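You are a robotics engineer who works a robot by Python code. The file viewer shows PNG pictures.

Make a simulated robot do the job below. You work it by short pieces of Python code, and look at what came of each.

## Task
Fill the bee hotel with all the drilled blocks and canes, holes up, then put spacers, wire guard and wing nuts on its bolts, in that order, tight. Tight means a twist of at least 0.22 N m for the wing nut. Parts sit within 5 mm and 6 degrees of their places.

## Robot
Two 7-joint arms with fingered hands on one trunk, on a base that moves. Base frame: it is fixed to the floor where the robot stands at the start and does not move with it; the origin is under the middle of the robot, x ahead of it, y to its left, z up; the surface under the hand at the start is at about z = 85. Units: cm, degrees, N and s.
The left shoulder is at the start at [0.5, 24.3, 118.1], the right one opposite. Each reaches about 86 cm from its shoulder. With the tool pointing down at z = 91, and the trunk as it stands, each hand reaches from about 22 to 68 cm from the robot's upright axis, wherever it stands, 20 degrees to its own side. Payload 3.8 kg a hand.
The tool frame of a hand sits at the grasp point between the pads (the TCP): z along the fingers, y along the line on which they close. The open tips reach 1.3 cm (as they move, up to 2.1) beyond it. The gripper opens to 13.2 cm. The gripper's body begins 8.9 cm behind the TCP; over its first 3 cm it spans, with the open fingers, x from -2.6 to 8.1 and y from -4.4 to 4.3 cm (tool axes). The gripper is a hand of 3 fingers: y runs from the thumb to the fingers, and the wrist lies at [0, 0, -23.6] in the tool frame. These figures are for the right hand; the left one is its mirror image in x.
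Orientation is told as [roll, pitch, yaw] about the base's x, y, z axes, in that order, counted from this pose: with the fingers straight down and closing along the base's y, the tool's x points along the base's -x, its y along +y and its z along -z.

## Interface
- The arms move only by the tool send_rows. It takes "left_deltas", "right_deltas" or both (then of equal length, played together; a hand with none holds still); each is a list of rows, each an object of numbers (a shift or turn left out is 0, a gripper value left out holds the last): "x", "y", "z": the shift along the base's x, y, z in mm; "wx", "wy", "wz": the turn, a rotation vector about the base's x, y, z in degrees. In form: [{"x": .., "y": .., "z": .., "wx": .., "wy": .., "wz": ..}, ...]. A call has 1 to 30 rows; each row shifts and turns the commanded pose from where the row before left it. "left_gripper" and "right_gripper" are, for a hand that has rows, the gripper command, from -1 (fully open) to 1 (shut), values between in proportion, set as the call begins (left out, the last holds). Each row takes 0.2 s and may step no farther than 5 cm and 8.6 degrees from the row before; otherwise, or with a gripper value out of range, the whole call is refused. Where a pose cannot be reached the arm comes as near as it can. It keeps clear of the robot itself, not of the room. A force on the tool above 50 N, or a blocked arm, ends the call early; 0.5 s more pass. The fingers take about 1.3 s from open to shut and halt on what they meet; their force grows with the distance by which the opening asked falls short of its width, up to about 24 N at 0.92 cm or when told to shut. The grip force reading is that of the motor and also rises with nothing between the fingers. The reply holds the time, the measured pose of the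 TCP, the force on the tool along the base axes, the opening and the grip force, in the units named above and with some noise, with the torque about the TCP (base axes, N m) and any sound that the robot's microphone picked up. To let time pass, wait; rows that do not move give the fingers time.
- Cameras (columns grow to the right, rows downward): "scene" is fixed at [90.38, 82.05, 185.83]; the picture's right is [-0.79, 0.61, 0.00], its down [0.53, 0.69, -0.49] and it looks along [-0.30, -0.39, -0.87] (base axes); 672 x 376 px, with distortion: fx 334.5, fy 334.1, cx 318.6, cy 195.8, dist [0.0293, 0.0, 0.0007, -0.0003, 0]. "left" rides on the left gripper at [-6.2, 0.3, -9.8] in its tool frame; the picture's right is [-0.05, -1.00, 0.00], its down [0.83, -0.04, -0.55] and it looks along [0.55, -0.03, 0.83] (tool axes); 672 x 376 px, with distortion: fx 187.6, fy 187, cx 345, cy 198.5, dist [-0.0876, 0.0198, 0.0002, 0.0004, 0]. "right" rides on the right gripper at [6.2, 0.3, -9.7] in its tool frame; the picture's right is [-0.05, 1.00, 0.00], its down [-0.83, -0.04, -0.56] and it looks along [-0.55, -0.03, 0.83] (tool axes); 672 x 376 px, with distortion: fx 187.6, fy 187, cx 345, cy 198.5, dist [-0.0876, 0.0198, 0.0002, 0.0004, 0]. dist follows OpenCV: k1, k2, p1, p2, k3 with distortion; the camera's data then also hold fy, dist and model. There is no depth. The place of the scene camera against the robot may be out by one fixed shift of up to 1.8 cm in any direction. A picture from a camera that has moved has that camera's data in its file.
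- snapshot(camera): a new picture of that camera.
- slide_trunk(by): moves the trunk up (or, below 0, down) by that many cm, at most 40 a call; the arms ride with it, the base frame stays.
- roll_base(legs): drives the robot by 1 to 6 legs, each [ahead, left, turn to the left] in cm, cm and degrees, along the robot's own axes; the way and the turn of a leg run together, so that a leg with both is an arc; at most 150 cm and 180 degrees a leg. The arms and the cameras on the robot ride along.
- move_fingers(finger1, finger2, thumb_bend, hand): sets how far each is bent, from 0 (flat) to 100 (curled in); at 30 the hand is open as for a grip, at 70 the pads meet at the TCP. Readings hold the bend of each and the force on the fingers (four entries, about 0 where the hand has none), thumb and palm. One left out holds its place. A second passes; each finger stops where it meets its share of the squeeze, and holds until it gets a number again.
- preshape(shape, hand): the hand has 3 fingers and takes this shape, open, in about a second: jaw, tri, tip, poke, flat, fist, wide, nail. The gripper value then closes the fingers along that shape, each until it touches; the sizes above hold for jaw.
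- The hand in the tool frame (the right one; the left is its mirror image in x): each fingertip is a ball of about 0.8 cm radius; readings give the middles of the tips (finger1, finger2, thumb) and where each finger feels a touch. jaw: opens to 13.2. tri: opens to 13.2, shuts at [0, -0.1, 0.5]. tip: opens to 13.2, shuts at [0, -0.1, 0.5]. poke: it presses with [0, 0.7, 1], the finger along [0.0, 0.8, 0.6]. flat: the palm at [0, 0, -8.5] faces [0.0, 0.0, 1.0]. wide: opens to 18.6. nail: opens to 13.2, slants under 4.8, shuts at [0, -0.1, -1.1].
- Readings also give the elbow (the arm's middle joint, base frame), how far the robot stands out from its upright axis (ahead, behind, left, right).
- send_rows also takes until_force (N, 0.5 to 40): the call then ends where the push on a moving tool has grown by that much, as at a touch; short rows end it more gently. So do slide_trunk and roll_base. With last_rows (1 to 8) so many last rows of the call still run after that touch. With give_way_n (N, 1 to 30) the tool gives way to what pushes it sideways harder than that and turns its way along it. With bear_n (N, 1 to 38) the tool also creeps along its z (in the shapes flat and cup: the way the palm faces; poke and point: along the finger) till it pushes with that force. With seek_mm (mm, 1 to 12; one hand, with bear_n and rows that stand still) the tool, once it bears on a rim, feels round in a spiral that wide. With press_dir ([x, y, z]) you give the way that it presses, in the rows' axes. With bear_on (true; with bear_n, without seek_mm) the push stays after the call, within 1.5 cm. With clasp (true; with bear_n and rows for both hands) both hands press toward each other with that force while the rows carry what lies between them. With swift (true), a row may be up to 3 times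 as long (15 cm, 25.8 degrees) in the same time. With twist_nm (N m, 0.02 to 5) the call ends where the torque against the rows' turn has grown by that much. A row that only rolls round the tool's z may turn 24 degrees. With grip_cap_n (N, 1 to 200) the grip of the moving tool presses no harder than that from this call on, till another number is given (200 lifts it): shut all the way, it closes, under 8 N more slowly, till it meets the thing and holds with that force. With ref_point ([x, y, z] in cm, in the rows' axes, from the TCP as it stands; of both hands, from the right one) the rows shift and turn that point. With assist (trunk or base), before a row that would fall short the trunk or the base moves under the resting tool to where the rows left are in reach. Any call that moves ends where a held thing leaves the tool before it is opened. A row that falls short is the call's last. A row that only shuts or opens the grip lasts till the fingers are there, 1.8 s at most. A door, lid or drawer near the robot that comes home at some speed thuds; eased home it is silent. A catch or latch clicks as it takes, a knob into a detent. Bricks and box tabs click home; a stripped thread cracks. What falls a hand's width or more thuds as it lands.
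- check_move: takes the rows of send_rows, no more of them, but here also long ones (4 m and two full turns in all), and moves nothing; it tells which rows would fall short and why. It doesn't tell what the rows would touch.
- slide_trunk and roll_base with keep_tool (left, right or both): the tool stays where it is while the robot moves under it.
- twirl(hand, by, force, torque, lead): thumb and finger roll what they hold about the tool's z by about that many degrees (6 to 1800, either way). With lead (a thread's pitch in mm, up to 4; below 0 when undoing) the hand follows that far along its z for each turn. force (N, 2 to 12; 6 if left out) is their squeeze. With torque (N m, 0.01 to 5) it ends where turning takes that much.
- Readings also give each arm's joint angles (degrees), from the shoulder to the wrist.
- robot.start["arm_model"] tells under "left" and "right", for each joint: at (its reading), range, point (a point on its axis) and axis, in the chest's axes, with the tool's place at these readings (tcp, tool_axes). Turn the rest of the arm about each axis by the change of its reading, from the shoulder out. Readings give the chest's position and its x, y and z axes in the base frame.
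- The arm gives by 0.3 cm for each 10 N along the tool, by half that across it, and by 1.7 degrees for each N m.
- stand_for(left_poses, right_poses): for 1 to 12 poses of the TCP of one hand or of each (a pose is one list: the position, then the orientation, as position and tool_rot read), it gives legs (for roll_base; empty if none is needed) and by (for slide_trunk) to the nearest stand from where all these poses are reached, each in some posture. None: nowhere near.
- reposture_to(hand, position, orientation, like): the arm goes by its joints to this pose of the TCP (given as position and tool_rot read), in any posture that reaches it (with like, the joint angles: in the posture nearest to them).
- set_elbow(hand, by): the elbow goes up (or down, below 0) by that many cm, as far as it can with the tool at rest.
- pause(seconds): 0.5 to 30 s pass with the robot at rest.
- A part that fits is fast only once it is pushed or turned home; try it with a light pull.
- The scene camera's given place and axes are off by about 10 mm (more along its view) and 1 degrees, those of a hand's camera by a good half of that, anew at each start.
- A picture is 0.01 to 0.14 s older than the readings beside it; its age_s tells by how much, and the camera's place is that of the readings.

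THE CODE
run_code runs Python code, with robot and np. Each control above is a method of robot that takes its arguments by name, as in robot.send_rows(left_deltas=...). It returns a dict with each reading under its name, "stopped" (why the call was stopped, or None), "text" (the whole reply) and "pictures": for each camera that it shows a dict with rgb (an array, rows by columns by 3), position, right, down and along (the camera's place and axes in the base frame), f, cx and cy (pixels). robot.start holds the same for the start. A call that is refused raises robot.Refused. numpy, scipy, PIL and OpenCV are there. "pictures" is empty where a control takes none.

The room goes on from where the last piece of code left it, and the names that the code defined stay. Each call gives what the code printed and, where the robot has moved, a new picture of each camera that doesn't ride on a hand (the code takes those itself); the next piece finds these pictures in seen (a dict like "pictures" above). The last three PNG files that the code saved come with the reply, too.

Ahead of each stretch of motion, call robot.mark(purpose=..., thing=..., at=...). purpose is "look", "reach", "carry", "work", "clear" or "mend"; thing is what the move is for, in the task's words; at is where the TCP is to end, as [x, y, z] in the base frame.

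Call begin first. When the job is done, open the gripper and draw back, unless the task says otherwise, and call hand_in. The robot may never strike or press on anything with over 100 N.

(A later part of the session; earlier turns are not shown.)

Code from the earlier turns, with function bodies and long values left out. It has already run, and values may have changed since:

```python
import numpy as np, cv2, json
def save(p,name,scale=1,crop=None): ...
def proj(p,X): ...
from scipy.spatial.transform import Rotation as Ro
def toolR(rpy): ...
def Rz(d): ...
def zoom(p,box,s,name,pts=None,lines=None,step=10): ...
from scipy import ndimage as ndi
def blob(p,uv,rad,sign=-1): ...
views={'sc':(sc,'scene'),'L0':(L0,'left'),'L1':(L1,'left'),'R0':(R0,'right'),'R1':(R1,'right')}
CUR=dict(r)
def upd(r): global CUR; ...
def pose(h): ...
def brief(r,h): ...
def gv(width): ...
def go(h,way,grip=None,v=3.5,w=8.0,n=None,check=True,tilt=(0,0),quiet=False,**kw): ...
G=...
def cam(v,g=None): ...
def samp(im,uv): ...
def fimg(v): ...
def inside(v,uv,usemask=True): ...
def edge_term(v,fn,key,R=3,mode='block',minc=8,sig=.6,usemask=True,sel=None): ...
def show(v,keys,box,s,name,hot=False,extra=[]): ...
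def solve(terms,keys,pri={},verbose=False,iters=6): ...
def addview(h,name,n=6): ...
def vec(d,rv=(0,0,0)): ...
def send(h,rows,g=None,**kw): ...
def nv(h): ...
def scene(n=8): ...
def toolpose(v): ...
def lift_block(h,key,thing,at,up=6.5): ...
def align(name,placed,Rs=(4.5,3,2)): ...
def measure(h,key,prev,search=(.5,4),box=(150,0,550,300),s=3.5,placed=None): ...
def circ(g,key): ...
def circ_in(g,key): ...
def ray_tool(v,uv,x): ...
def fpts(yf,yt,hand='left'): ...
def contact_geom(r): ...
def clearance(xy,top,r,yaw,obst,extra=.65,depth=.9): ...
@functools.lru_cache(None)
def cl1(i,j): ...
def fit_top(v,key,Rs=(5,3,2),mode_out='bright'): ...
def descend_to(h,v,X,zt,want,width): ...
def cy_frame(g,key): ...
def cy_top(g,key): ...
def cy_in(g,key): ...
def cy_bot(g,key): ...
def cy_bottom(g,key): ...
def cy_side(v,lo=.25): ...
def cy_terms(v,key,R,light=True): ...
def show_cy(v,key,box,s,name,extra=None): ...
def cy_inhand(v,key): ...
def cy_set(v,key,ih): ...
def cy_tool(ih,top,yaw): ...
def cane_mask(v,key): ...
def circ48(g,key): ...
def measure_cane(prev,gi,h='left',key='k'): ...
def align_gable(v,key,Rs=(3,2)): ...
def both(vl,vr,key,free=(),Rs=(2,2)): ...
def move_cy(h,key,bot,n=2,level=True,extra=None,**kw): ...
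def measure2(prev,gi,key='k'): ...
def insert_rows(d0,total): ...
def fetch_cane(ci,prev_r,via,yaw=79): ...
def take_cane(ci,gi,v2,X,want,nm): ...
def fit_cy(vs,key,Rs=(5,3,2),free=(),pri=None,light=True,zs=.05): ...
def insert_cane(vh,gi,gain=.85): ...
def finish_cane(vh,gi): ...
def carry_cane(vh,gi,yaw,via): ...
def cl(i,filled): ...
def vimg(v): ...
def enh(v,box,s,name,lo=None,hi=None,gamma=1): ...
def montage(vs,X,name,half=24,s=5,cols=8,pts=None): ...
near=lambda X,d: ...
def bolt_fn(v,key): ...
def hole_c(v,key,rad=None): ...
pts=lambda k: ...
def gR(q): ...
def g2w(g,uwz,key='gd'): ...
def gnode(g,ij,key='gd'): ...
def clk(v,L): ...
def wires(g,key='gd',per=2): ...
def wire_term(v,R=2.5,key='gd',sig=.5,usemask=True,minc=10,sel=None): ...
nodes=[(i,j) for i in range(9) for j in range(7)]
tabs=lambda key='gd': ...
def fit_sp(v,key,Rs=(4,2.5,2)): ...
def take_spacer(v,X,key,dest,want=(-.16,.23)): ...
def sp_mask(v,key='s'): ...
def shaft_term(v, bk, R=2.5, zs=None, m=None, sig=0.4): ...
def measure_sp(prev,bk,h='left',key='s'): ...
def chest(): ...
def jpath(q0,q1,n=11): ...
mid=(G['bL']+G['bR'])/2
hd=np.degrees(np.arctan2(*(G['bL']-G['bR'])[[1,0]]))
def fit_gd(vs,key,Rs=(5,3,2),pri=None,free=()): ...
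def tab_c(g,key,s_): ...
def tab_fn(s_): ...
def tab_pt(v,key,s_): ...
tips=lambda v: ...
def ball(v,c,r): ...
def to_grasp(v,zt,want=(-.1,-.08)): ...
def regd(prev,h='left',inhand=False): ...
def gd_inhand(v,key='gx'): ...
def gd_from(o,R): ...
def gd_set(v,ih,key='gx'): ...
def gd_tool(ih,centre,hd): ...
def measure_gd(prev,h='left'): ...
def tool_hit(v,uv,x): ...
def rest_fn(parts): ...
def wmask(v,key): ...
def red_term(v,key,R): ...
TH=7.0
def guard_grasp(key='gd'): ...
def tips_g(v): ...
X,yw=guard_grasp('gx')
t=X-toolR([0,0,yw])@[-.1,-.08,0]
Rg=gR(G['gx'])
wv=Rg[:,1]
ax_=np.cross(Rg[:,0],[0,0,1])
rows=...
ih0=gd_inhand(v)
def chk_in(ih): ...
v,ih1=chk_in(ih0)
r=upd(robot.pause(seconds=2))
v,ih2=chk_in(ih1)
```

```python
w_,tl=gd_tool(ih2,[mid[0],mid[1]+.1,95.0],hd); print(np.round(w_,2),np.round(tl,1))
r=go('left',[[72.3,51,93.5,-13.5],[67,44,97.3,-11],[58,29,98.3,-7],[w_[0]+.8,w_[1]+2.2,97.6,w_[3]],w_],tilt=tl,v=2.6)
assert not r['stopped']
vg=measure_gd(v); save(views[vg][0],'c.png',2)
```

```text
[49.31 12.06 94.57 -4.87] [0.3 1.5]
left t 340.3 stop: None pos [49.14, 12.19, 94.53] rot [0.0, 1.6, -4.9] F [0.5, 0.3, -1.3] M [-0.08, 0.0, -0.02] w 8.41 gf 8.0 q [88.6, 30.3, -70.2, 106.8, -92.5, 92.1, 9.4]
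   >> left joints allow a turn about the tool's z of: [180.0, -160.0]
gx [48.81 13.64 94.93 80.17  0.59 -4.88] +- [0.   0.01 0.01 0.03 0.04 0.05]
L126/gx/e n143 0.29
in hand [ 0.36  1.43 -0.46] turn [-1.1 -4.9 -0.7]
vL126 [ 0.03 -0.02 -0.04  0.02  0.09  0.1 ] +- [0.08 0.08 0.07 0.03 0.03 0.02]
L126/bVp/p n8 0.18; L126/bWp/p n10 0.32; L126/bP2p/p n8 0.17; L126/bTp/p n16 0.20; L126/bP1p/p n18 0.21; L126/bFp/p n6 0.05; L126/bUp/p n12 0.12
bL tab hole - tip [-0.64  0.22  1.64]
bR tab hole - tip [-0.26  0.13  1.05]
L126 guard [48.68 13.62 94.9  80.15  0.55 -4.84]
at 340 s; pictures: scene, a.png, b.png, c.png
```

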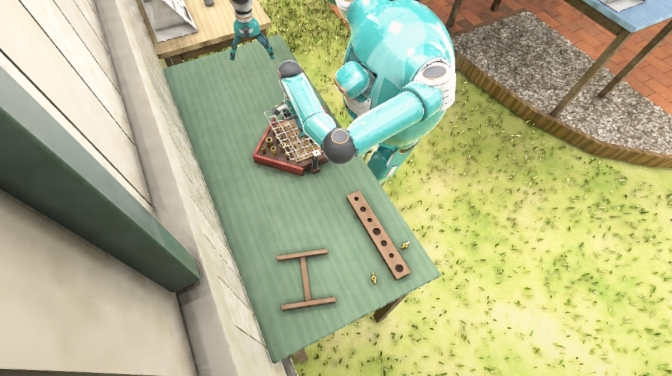

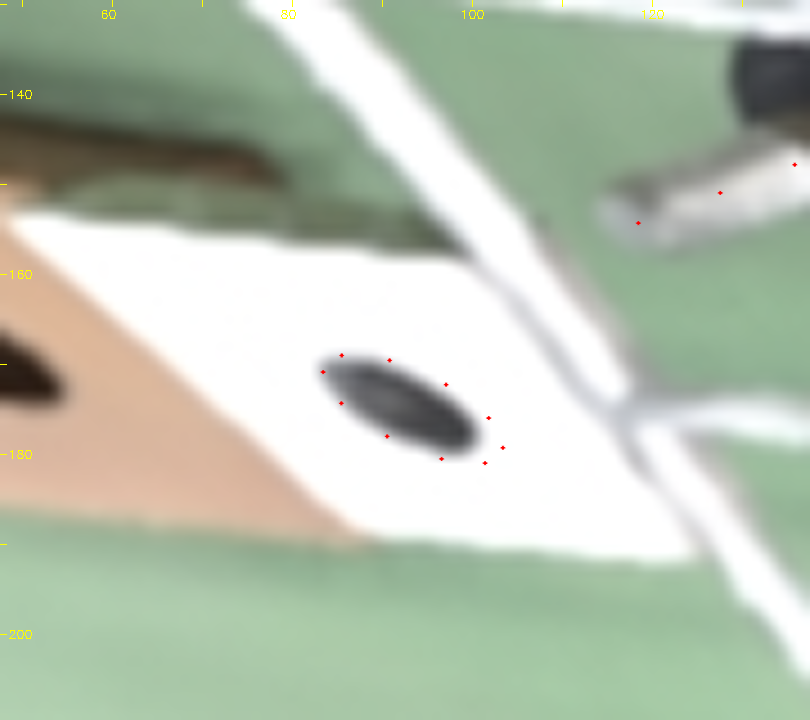

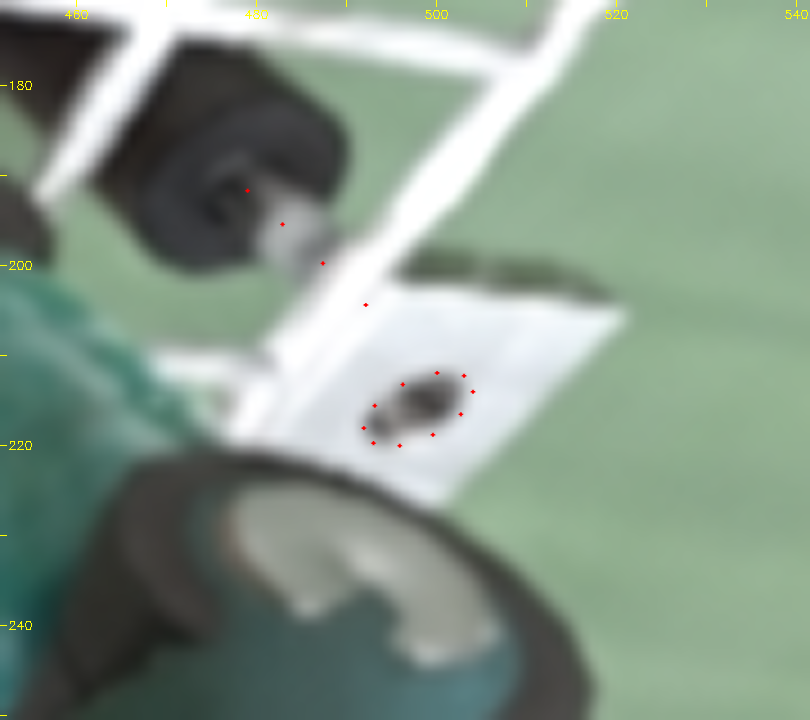

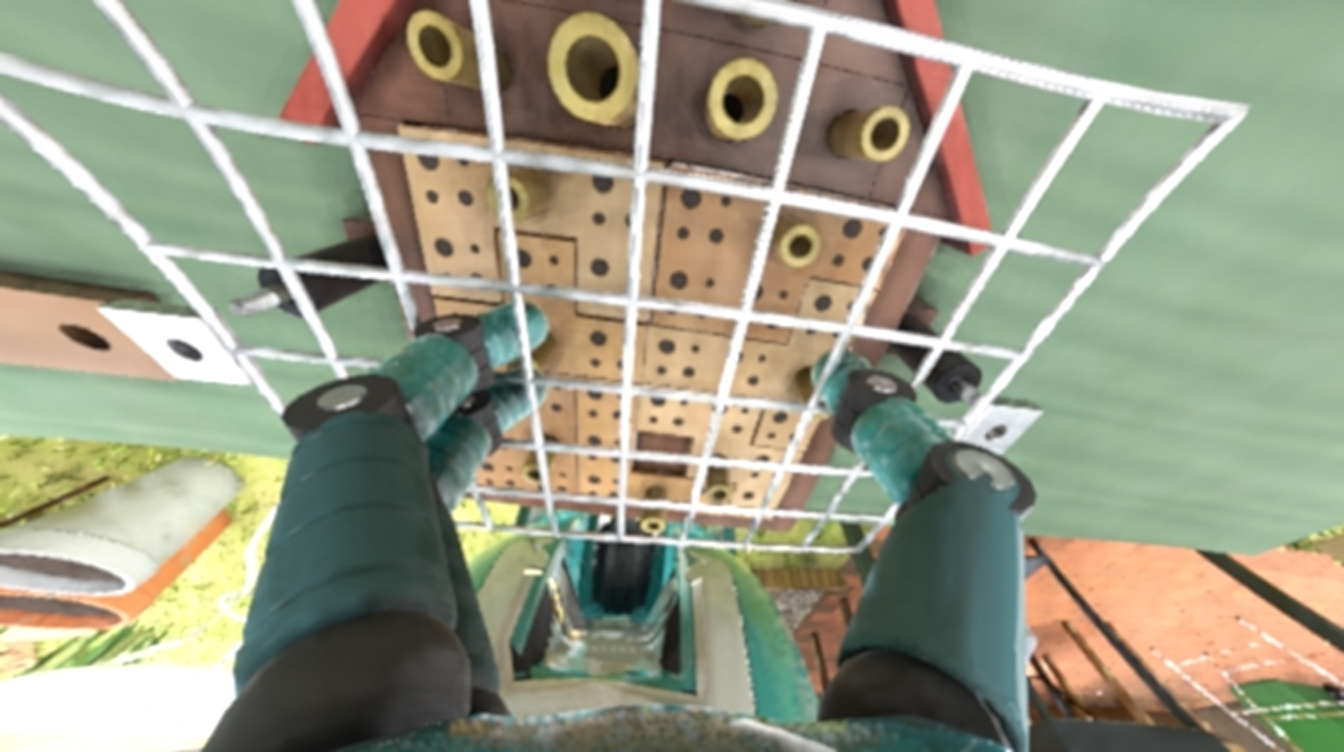

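```python
def move_gd(v,centre,n=3,hdg=None,level=1.0,extra=None,**kw):
    q=G['gx']; dR=Rz(hd if hdg is None else hdg)@gR(q).T; rv=Ro.from_matrix(dR).as_rotvec(); P_,T=toolpose(v)
    d=np.array(centre)+dR@(P_-q[:3])-P_
    print('shift',d.round(2),'turn',np.degrees(rv).round(2))
    return send('left',[vec(d/n,np.degrees(rv)/n) for i in range(n)]+(extra or []),**kw)
r=move_gd(vg,[mid[0],mid[1],94.25],n=4)
vg=measure_gd(vg)
vr=nv('right'); addview('right',vr)
ex=np.vstack([tab_fn(s_)(G,'gx')[0][::2] for s_ in (1,-1)]+[G[b]-[0,0,z] for b in ('bL','bR') for z in (0,.6,1.2,1.75)]+[gnode(G,nodes,'gx')])
u=proj(cam(vr),G['bR'][None])[0]; show(vr,[],(int(u[0])-60,int(u[1])-40,int(u[0])+60,int(u[1])+70),9,'c.png',False,ex)
```

```text
shift [ 0.38 -0.22 -0.66] turn [-0.52  4.84 -0.83]
left t 341.4 stop: None pos [49.35, 11.9, 93.87] rot [-1.0, 6.3, -5.9] F [0.6, 0.1, -1.7] M [-0.08, 0.04, -0.01] w 8.4 gf 7.8 q [86.8, 30.3, -69.3, 102.7, -89.5, 91.5, 3.8]
   >> left joints allow a turn about the tool's z of: [170.0, -170.0]
gx [49.19 13.55 94.41 79.01 -0.09 -0.11] +- [0.   0.   0.01 0.03 0.04 0.05]
L127/gx/e n145 0.27
in hand [ 0.36  1.43 -0.46] turn [-0.1 -0.3  0. ]
vL127 [-0.05 -0.06  0.03  0.04 -0.04  0.13] +- [0.08 0.08 0.06 0.03 0.03 0.02]
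L127/bVp/p n6 0.10; L127/bWp/p n10 0.42; L127/bP2p/p n8 0.29; L127/bTp/p n16 0.23; L127/bP1p/p n20 0.20; L127/bFp/p n6 0.15; L127/bUp/p n24 0.18
bL tab hole - tip [0.09 0.06 0.69]
bR tab hole - tip [-0.04  0.05  0.76]
L127 guard [49.14 13.5  94.28 79.07 -0.12 -0.16]
at 341 s; pictures: scene, a.png, b.png, c.png
```

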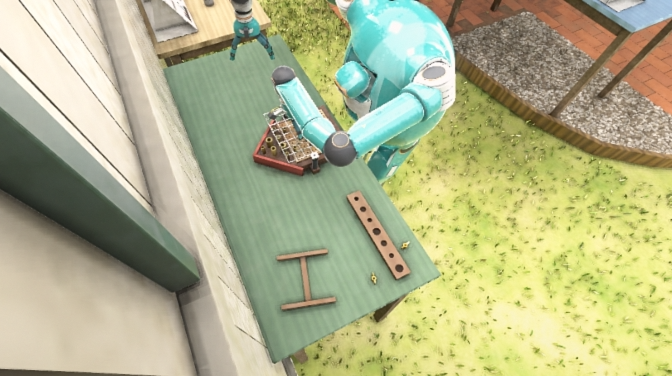

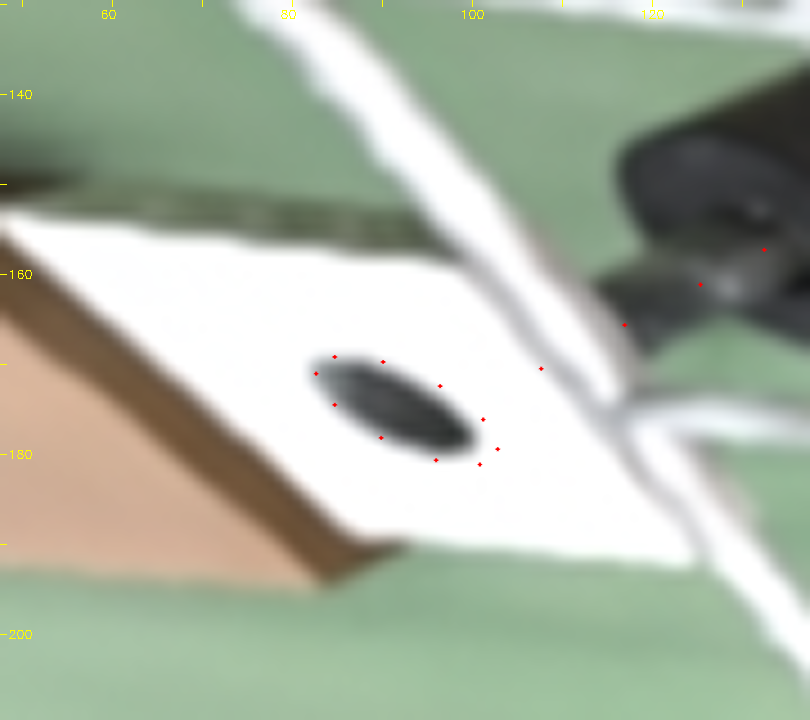

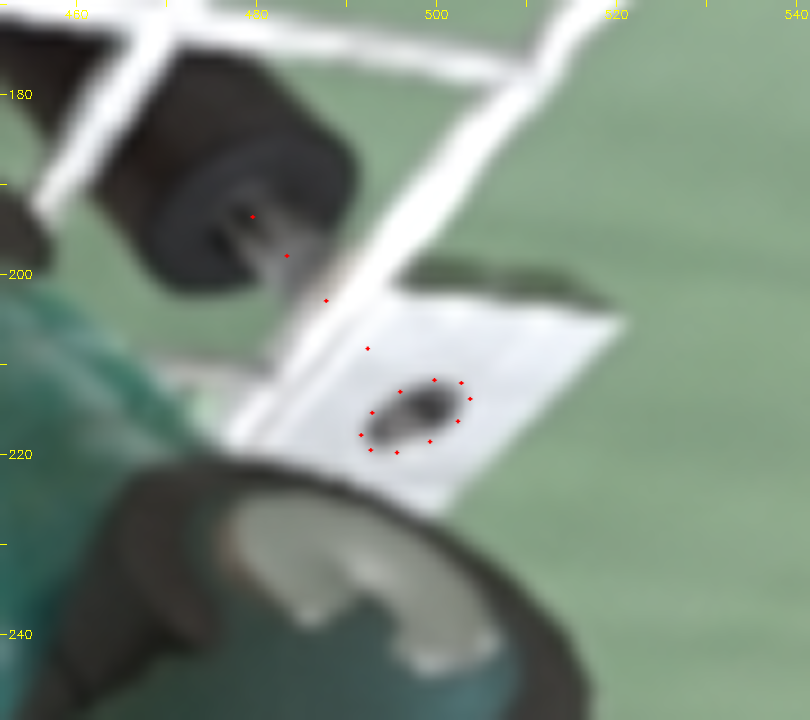

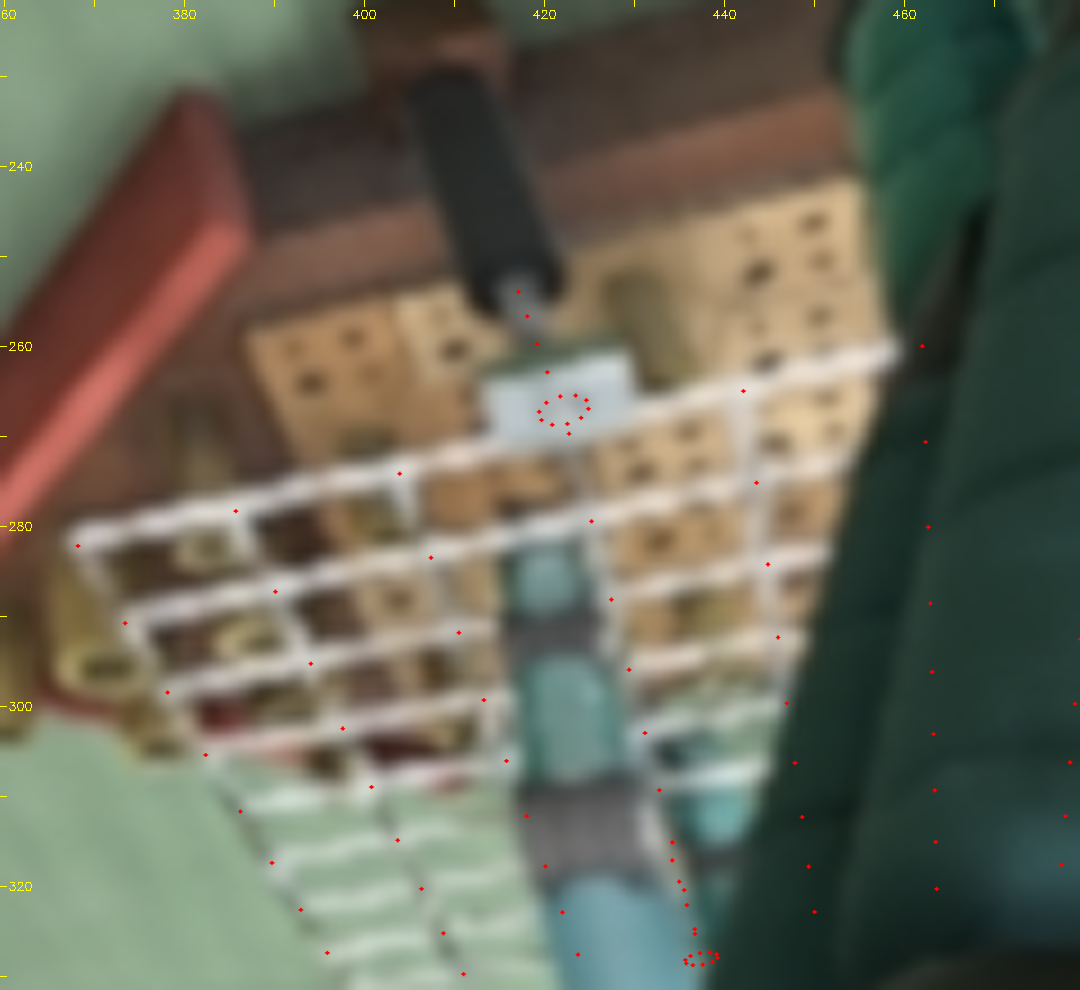

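```python
r=send('left',[vec([-.02,-.05,-.1],[0,0,.25]),vec([0,0,-.2]),vec([0,0,-.2]),vec([0,0,-.25]),vec([0,0,-.25])],until_force=2.5)
vg=measure_gd(vg)
```

```text
left t 342.8 stop: None pos [49.42, 11.87, 92.82] rot [-1.0, 6.3, -5.9] F [0.6, 0.3, -2.2] M [-0.02, 0.03, 0.0] w 8.4 gf 8.1 q [86.0, 29.8, -70.1, 102.5, -90.6, 90.7, 3.7]
   >> left joints allow a turn about the tool's z of: [170.0, -170.0]
gx [49.08 13.47 93.3  79.07 -0.   -0.45] +- [0.   0.   0.01 0.03 0.04 0.05]
L129/gx/e n150 0.30
in hand [ 0.35  1.44 -0.46] turn [-0.  -0.2  0. ]
vL129 [-0.02 -0.   -0.04  0.05 -0.01  0.05] +- [0.08 0.08 0.06 0.02 0.02 0.02]
L129/bVp/p n8 0.05; L129/bWp/p n14 0.30; L129/bP2p/p n4 0.34; L129/bTp/p n14 0.29; L129/bP1p/p n24 0.24; L129/bFp/p n4 0.18; L129/bUp/p n30 0.28
bL tab hole - tip [ 0.01 -0.02 -0.31]
bR tab hole - tip [-0.13 -0.03 -0.3 ]
L129 guard [49.05 13.42 93.25 79.05 -0.03 -0.47]
at 343 s; pictures: scene, a.png, b.png
```

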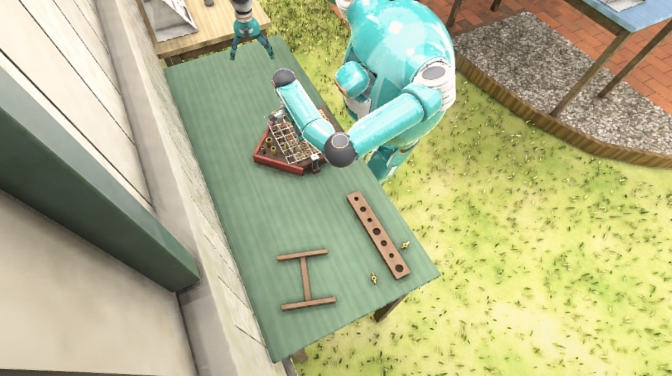

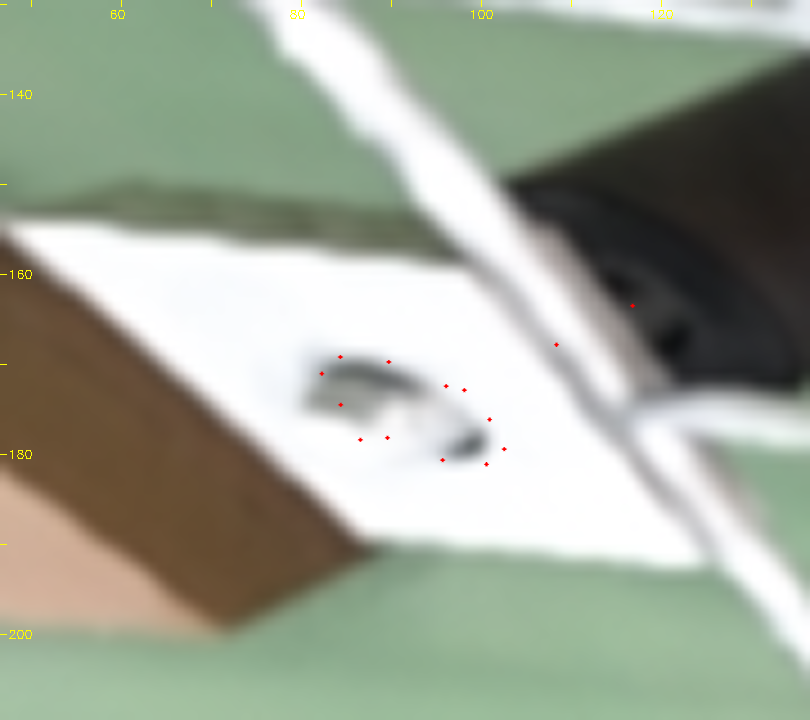

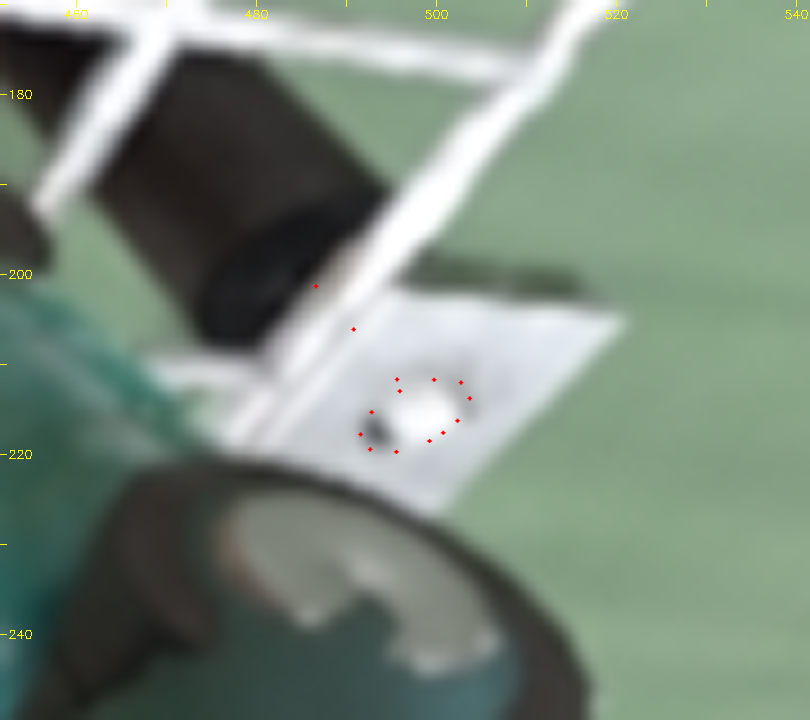

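```python
r=send('left',[vec([.04,0,-.3]),vec([0,0,-.3]),vec([0,0,-.25]),vec([0,0,-.2]),vec([0,0,-.12]),{},{}],until_force=3.5)
vg=measure_gd(vg); print(tips_g(vg),CUR['left_finger forces'])
P_,T=toolpose(vg); tp=P_+(views[vg][0]['tips']+[-.1,-.08,0])@T.T; print(tp.round(2),np.hypot(*(tp[1,:2]-G['bFp'][:2])))
```

```text
left t 344.4 stop: None pos [49.45, 11.8, 91.67] rot [-1.3, 6.3, -6.0] F [0.6, -0.7, -0.1] M [-0.15, 0.06, 0.02] w 8.22 gf 8.2 q [85.0, 29.6, -70.9, 102.2, -91.8, 89.7, 3.2]
   >> left joints allow a turn about the tool's z of: [170.0, -170.0]
gx [49.2  13.49 92.49 79.35  0.28  1.21] +- [0.   0.   0.   0.03 0.04 0.05]
L130/gx/e n148 0.30
in hand [ 0.38  1.48 -0.74] turn [-0.4  1.8 -0.4]
vL130 [ 0.01 -0.04 -0.05  0.06 -0.01  0.09] +- [0.08 0.08 0.06 0.02 0.02 0.02]
L130/bVp/p n10 0.19; L130/bWp/p n12 0.33; L130/bP2p/p n4 0.22; L130/bTp/p n10 0.36; L130/bP1p/p n24 0.27; L130/bFp/p n4 0.11; L130/bUp/p n18 0.21
bL tab hole - tip [ 0.04 -0.01 -1.15]
bR tab hole - tip [ 0.03 -0.03 -1.12]
L130 guard [49.14 13.42 92.42 79.33  0.22  1.22]
[[3.23, -1.29, -1.49], [3.27, 1.14, -1.3], [-6.7, -0.88, -1.08]] [3.1, 4.3, 0.0, 0.0, 6.9, 0.1]
[[50.98 16.36 90.91]
 [48.6  16.85 91.14]
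 [48.75  6.68 91.33]] 2.0282701069719646
at 344 s; pictures: scene, a.png, b.png
```

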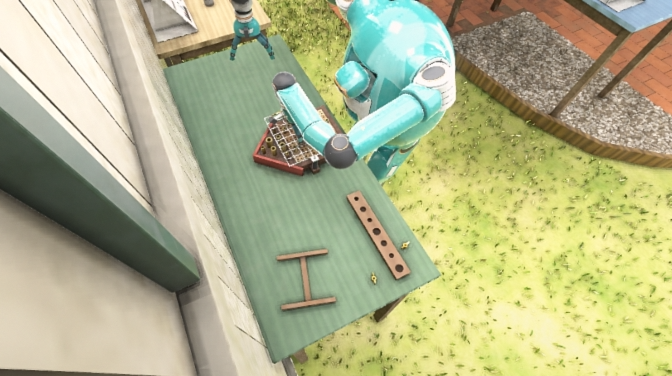

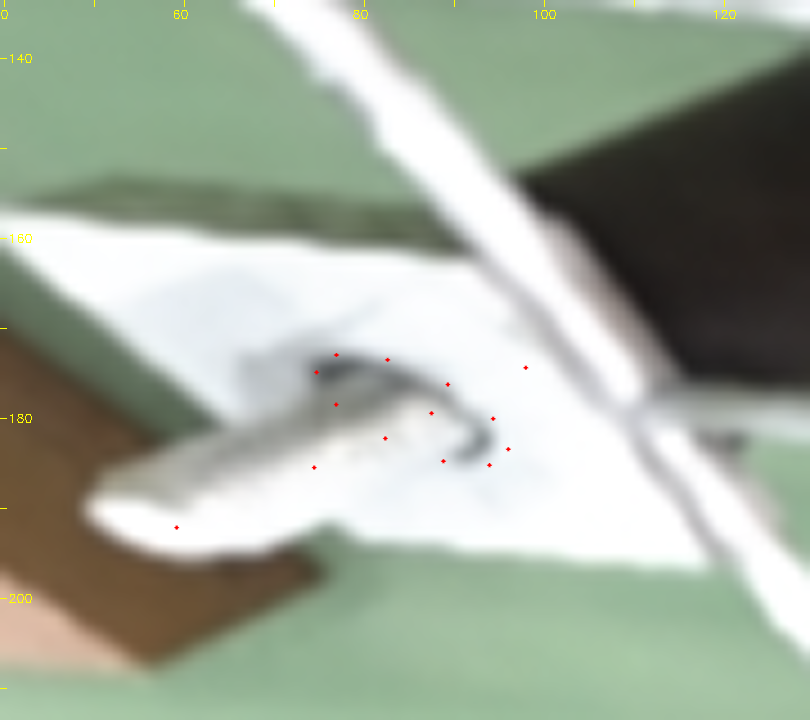

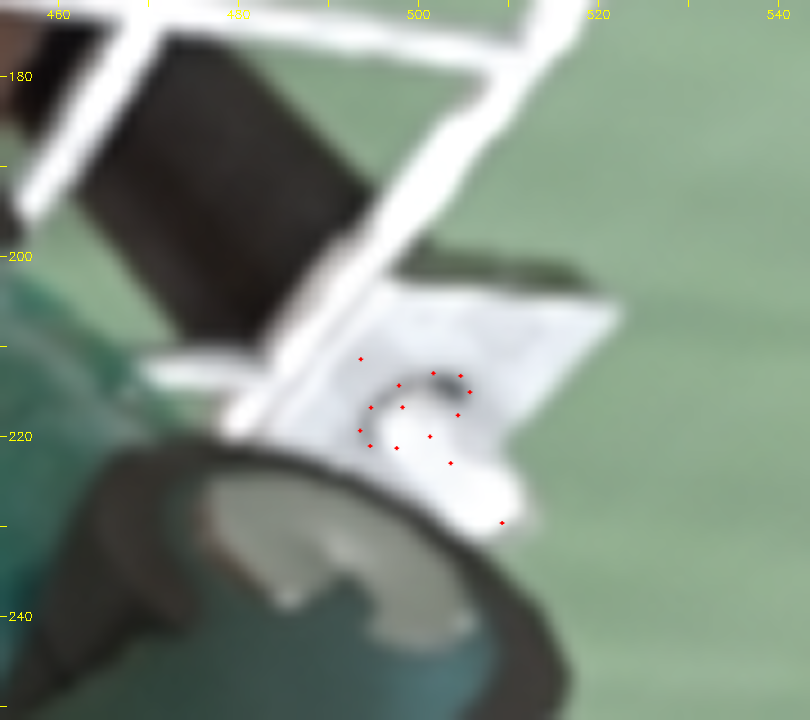

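```python
Rg=gR(G['gx']); p,o=pose('left'); robot.mark(purpose='clear',thing='wire guard',at=[p[0],p[1],p[2]+4.8])
r=send('left',[vec(-Rg[:,1]*.08+Rg[:,0]*.05),{},vec([0,0,.3]),vec([0,0,.5]),vec([0,0,.7]),vec([0,0,1.0]),vec([0,0,1.3]),vec([0,0,1.0])],gv(9.8))
v=nv('left'); addview('left',v); fit_gd([v],'gx',Rs=(4,3,2)); print(v,CUR['left_finger forces'])
for s_,b in ((1,'bL'),(-1,'bR')): print(b,'tab hole - tip',(tab_c(G,'gx',s_)-G[b]).round(2))
save(views[v][0],'a.png',2)
```

```text
left t 347.4 stop: None pos [49.56, 12.0, 96.65] rot [-1.0, 6.3, -6.1] F [0.3, -0.1, 0.2] M [-0.02, 0.03, 0.01] w 9.83 gf 0.1 q [89.1, 30.8, -67.3, 102.7, -86.7, 93.4, 4.2]
   >> left joints allow a turn about the tool's z of: [170.0, -170.0]
gx [49.23 13.39 92.38 79.32  0.15  0.08] +- [0.   0.01 0.01 0.03 0.07 0.07]
L131/gx/e n177 0.17
L131 [0.0, 0.0, 0.1, 0.1, 0.0, 0.1]
bL tab hole - tip [ 0.12 -0.04 -1.16]
bR tab hole - tip [ 0.11 -0.07 -1.19]
at 347 s; pictures: scene, a.png
```

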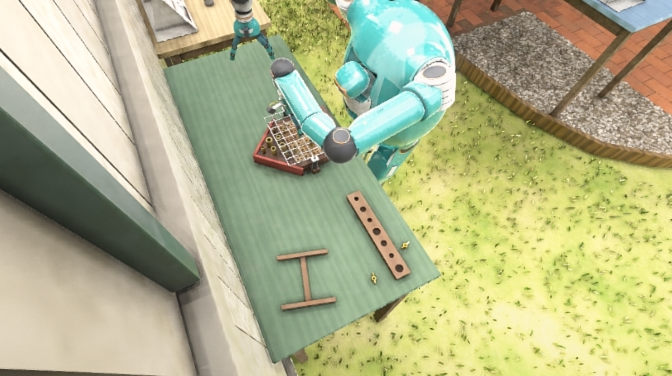

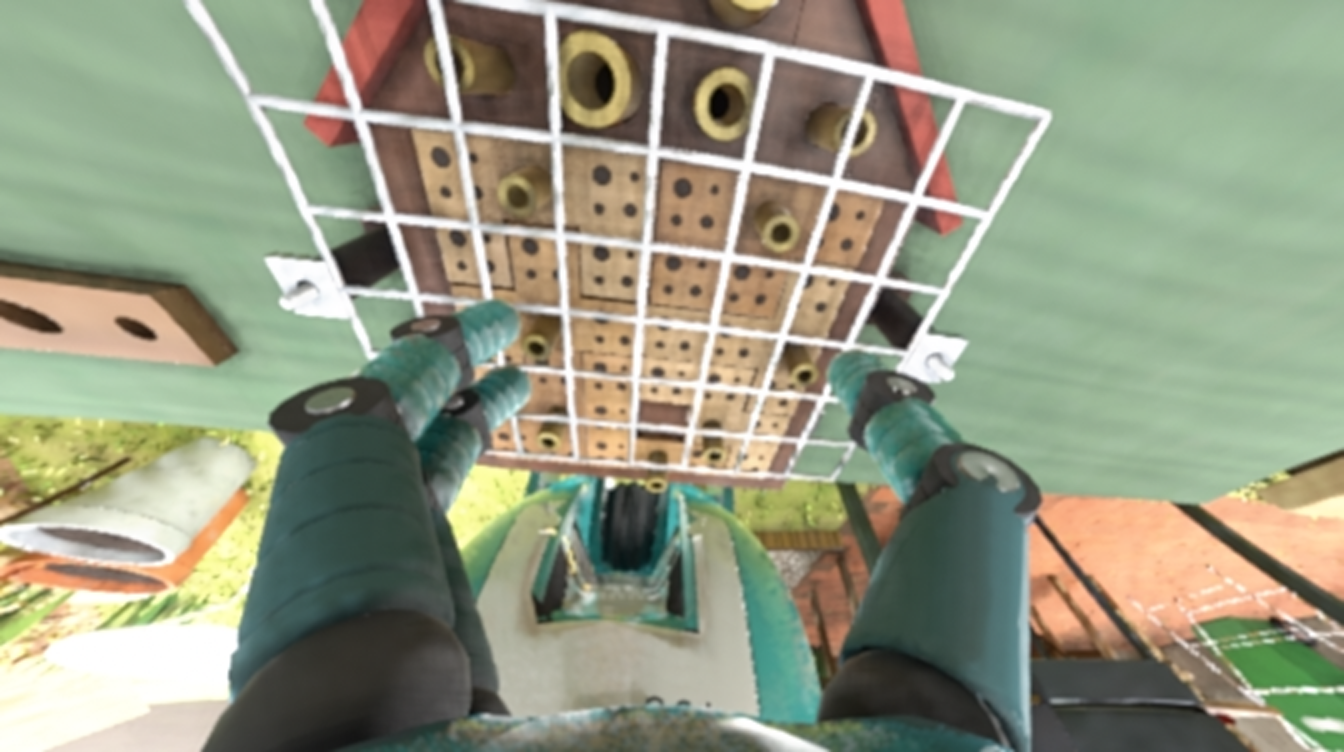

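```python
hv=[k for k in views if k[0] in 'LR']
XA=np.array([45.8,67.2,85.7]); XB=np.array([60.8,69.3,85.7])
print(montage([v for v in near(XA,27)],XA,'a.png',30,4,6)); print(montage(near(XB,27),XB,'b.png',30,4,6))
```

```text
18
13
at 347 s; pictures: a.png, b.png
```

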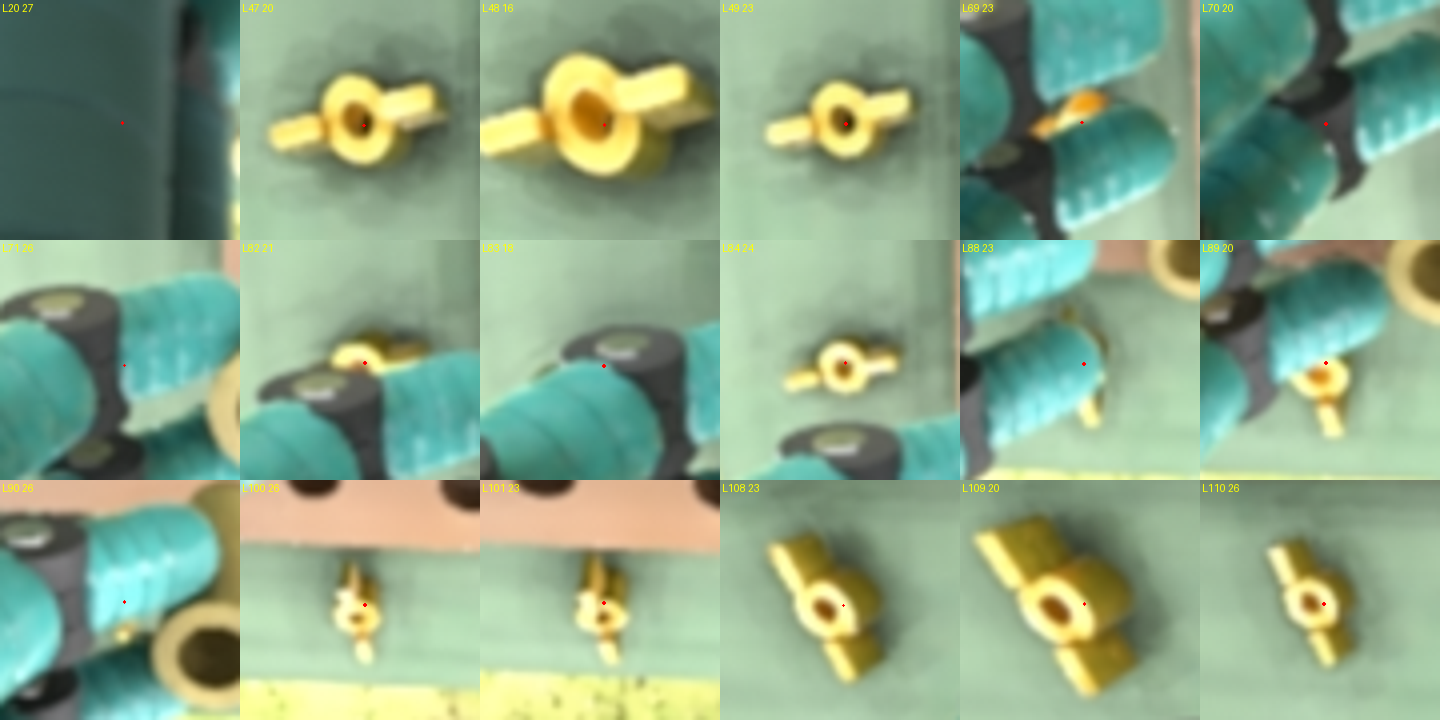

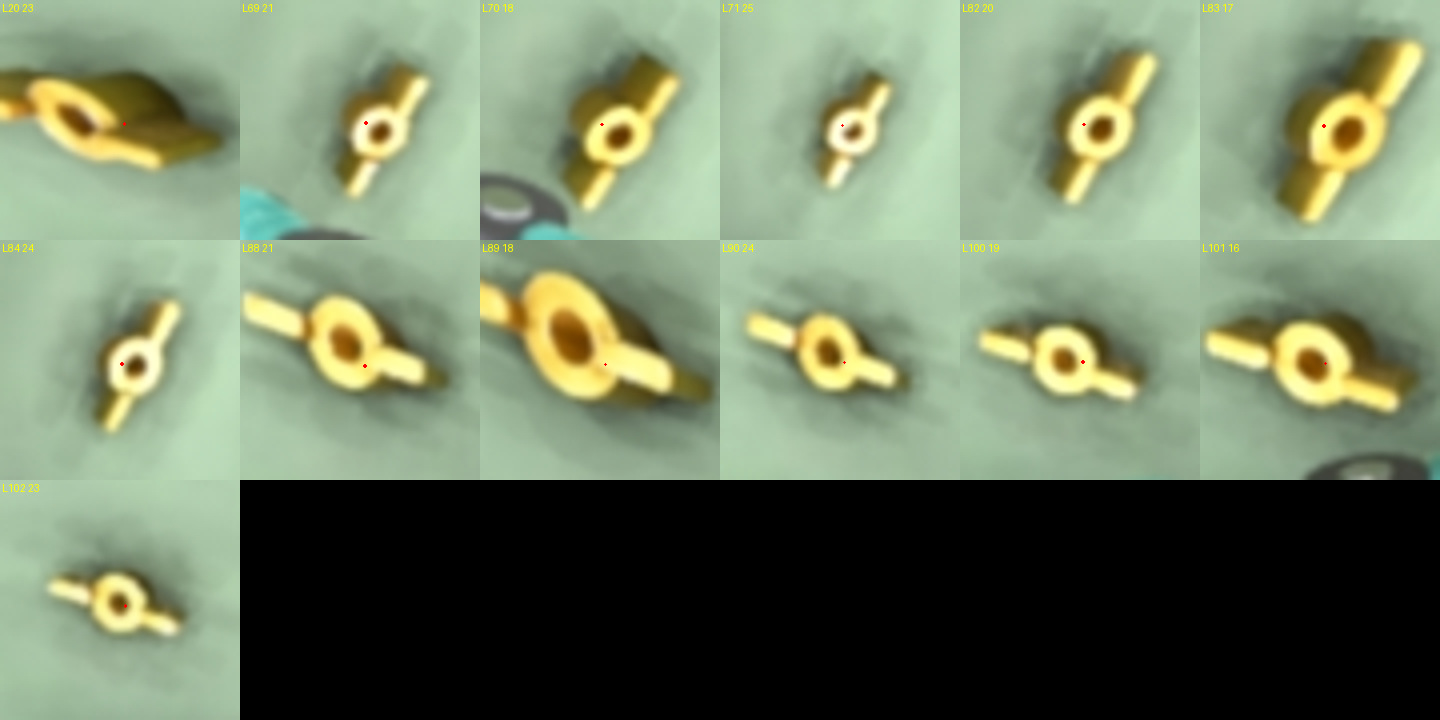

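```python
G['nd']=np.array([.8,1.3,.33,2.0,.18,1.6,.5])  # hub r, hub h, bore r, half span, half thickness, wing top, wing bottom
def nut_top(g,key):
    d=g['nd']; X=[];T=[];N=[]
    for a in np.radians(np.r_[np.arange(30,151,15),np.arange(210,331,15)]):
        n=np.array([np.cos(a),np.sin(a),0]); X.append(n*d[0]+[0,0,d[1]]); T.append([-n[1],n[0],0]); N.append(n)
    for s_ in (1,-1):
        for f in (.3,.55,.8):
            for t in (1,-1): X.append([s_*(d[0]+(d[3]-d[0])*f),t*d[4],d[5]]); T.append([1,0,0]); N.append([0,t,0])
        for t in (-.3,.3): X.append([s_*d[3],t*d[4],d[5]]); T.append([0,1,0]); N.append([s_,0,0])
    R=gR(g[key]); return g[key][:3]+np.array(X,float)@R.T,np.array(T,float)@R.T,np.array(N,float)@R.T
def nut_bore(g,key):
    d=g['nd']; a=np.arange(16)*np.pi/8; N=np.c_[np.cos(a),np.sin(a),0*a]; R=gR(g[key])
    return g[key][:3]+(N*d[2]+[0,0,d[1]])@R.T,np.c_[-np.sin(a),np.cos(a),0*a]@R.T,N@R.T
def nut_low(g,key):
    d=g['nd']; a=np.arange(16)*np.pi/8; N=np.c_[np.cos(a),np.sin(a),0*a]; R=gR(g[key]); X=[N*d[0]]
    for s_ in (1,-1): X.append(np.array([[s_*r,t*d[4],d[6]] for r in (d[0],(d[0]+d[3])/2,d[3]) for t in (1,-1)]))
    return g[key][:3]+np.vstack(X)@R.T
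def nut_pts(key): return np.vstack([nut_top(G,key)[0],nut_bore(G,key)[0][::2]])
def nut_hole(v,key):
    p=cam(v); c=lambda g:g2w(g,[0,0,g['nd'][1]],key); uv=proj(p,c(G))[0]; sc_=np.mean([np.linalg.norm(proj(p,c(G)+d)[0]-uv) for d in np.eye(3)[:2]])
    m=blob(views[v][0],uv,sc_*.55); m=blob(views[v][0],m,sc_*.5); return dict(v=v,fn=c,m=m[None],n=None,sig=.4,key=key)
def nut_terms(v,key,R,usemask=True):
    return [edge_term(v,nut_top,key,R,'tip',6,.6,usemask=usemask) if False else edge_yel(v,nut_top,key,R,usemask),edge_term(v,nut_bore,key,R,'dark',8,.6,usemask=False)]
def edge_yel(v,fn,key,R,usemask=True,sig=.6,sel=None):
    X,Tg,N=fn(G,key); p=cam(v); uv=proj(p,X); t=proj(p,X+.05*Tg)-uv; t/=np.linalg.norm(t,axis=1,keepdims=True)
    n=np.stack([-t[:,1],t[:,0]],1); n*=np.sign(((proj(p,X+.05*N)-uv)*n).sum(1))[:,None]
    d=np.arange(-R,R+.01,.25); c=samp(fimg(v),uv[:,None]+n[:,None]*d[None,:,None]); s=-ndi.gaussian_filter1d(c[...,0],2,axis=1,order=1)*4
    i=(s*np.exp(-.5*(d/R/1.2)**2)).argmax(1); r=np.arange(len(uv)); ok=(s[r,i]>8)&(i>0)&(i<len(d)-1)&inside(v,uv,usemask); m=uv+n*d[i][:,None]
    if sel is not None: ok&=sel
    return dict(v=v,fn=lambda g:fn(g,key)[0][ok],m=m[ok],n=n[ok],sig=sig,key=key)
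G['nA']=np.array([45.8,67.2,85,-3,0,0.]); G['nB']=np.array([60.8,69.3,85,68,0,0.])
NA=['L47','L48','L49','L84','L108','L109','L110','L101']; NB=['L69','L70','L71','L82','L83','L84','L88','L89','L90','L100','L101','L102']
pr={k:(G[k].copy(),np.array([5,5,.01,30,.05,.05])) for k in ('nA','nB')}; pr['nd']=(G['nd'].copy(),np.array([.2,.5,.1,.3,.1,.5,.1]))
solve([nut_hole(v,'nA') for v in NA]+[nut_hole(v,'nB') for v in NB],['nA','nB','nd'],pr,verbose=True)
G['nd'][5]=G['nd'][1]+.3
vv=sorted(set(NA+NB))
for R in (3.5,2.5,2,2):
    tt=[t for v in NA for t in nut_terms(v,'nA',R,False)]+[t for v in NB for t in nut_terms(v,'nB',R,False)]
    solve(tt,['nA','nB','nd']+['v'+v for v in vv if int(v[1:])>85],pr,verbose=['nA','nB','nd'])
montage(NA,G['nA'][:3]+[0,0,1],'a.png',32,5,4,np.vstack([nut_pts('nA'),nut_low(G,'nA')])); montage(NB,G['nB'][:3]+[0,0,1],'b.png',32,5,4,np.vstack([nut_pts('nB'),nut_low(G,'nB')]))
```

```text
nA [45.95 67.16 85.   -3.    0.    0.  ] +- [ 0.01  0.01  0.01 21.76  0.05  0.05]
nB [60.95 69.27 85.   68.    0.    0.  ] +- [ 0.01  0.01  0.01 21.76  0.05  0.05]
nd [0.8  1.38 0.33 2.   0.18 1.6  0.5 ] +- [0.2  0.02 0.1  0.3  0.1  0.5  0.1 ]
nA [45.92 67.18 85.    1.62  0.01  0.  ] +- [0.01 0.01 0.01 0.27 0.05 0.05]
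nB [60.96 69.26 85.   61.89  0.   -0.  ] +- [0.01 0.01 0.01 0.22 0.05 0.05]
nd [0.73 1.34 0.28 1.74 0.2  1.74 0.5 ] +- [0.   0.02 0.   0.01 0.   0.02 0.1 ]
nA [45.91 67.19 85.    2.04  0.01  0.  ] +- [0.01 0.   0.01 0.23 0.05 0.05]
nB [60.96 69.26 85.   61.58  0.01 -0.  ] +- [0.01 0.01 0.01 0.2  0.05 0.05]
nd [0.73 1.34 0.29 1.69 0.21 1.77 0.5 ] +- [0.   0.02 0.   0.01 0.   0.02 0.1 ]
nA [45.91 67.19 85.    2.07  0.01  0.  ] +- [0.01 0.   0.01 0.22 0.05 0.05]
nB [60.96 69.26 85.   61.53  0.01  0.  ] +- [0.01 0.01 0.01 0.2  0.05 0.05]
nd [0.73 1.34 0.29 1.68 0.21 1.77 0.5 ] +- [0.   0.02 0.   0.01 0.   0.02 0.1 ]
nA [45.91 67.19 85.    2.04  0.01  0.  ] +- [0.01 0.   0.01 0.22 0.05 0.05]
nB [60.96 69.26 85.   61.5   0.01 -0.  ] +- [0.01 0.01 0.01 0.2  0.05 0.05]
nd [0.73 1.34 0.29 1.68 0.21 1.77 0.5 ] +- [0.   0.02 0.   0.01 0.   0.02 0.1 ]
at 347 s; pictures: a.png, b.png
```

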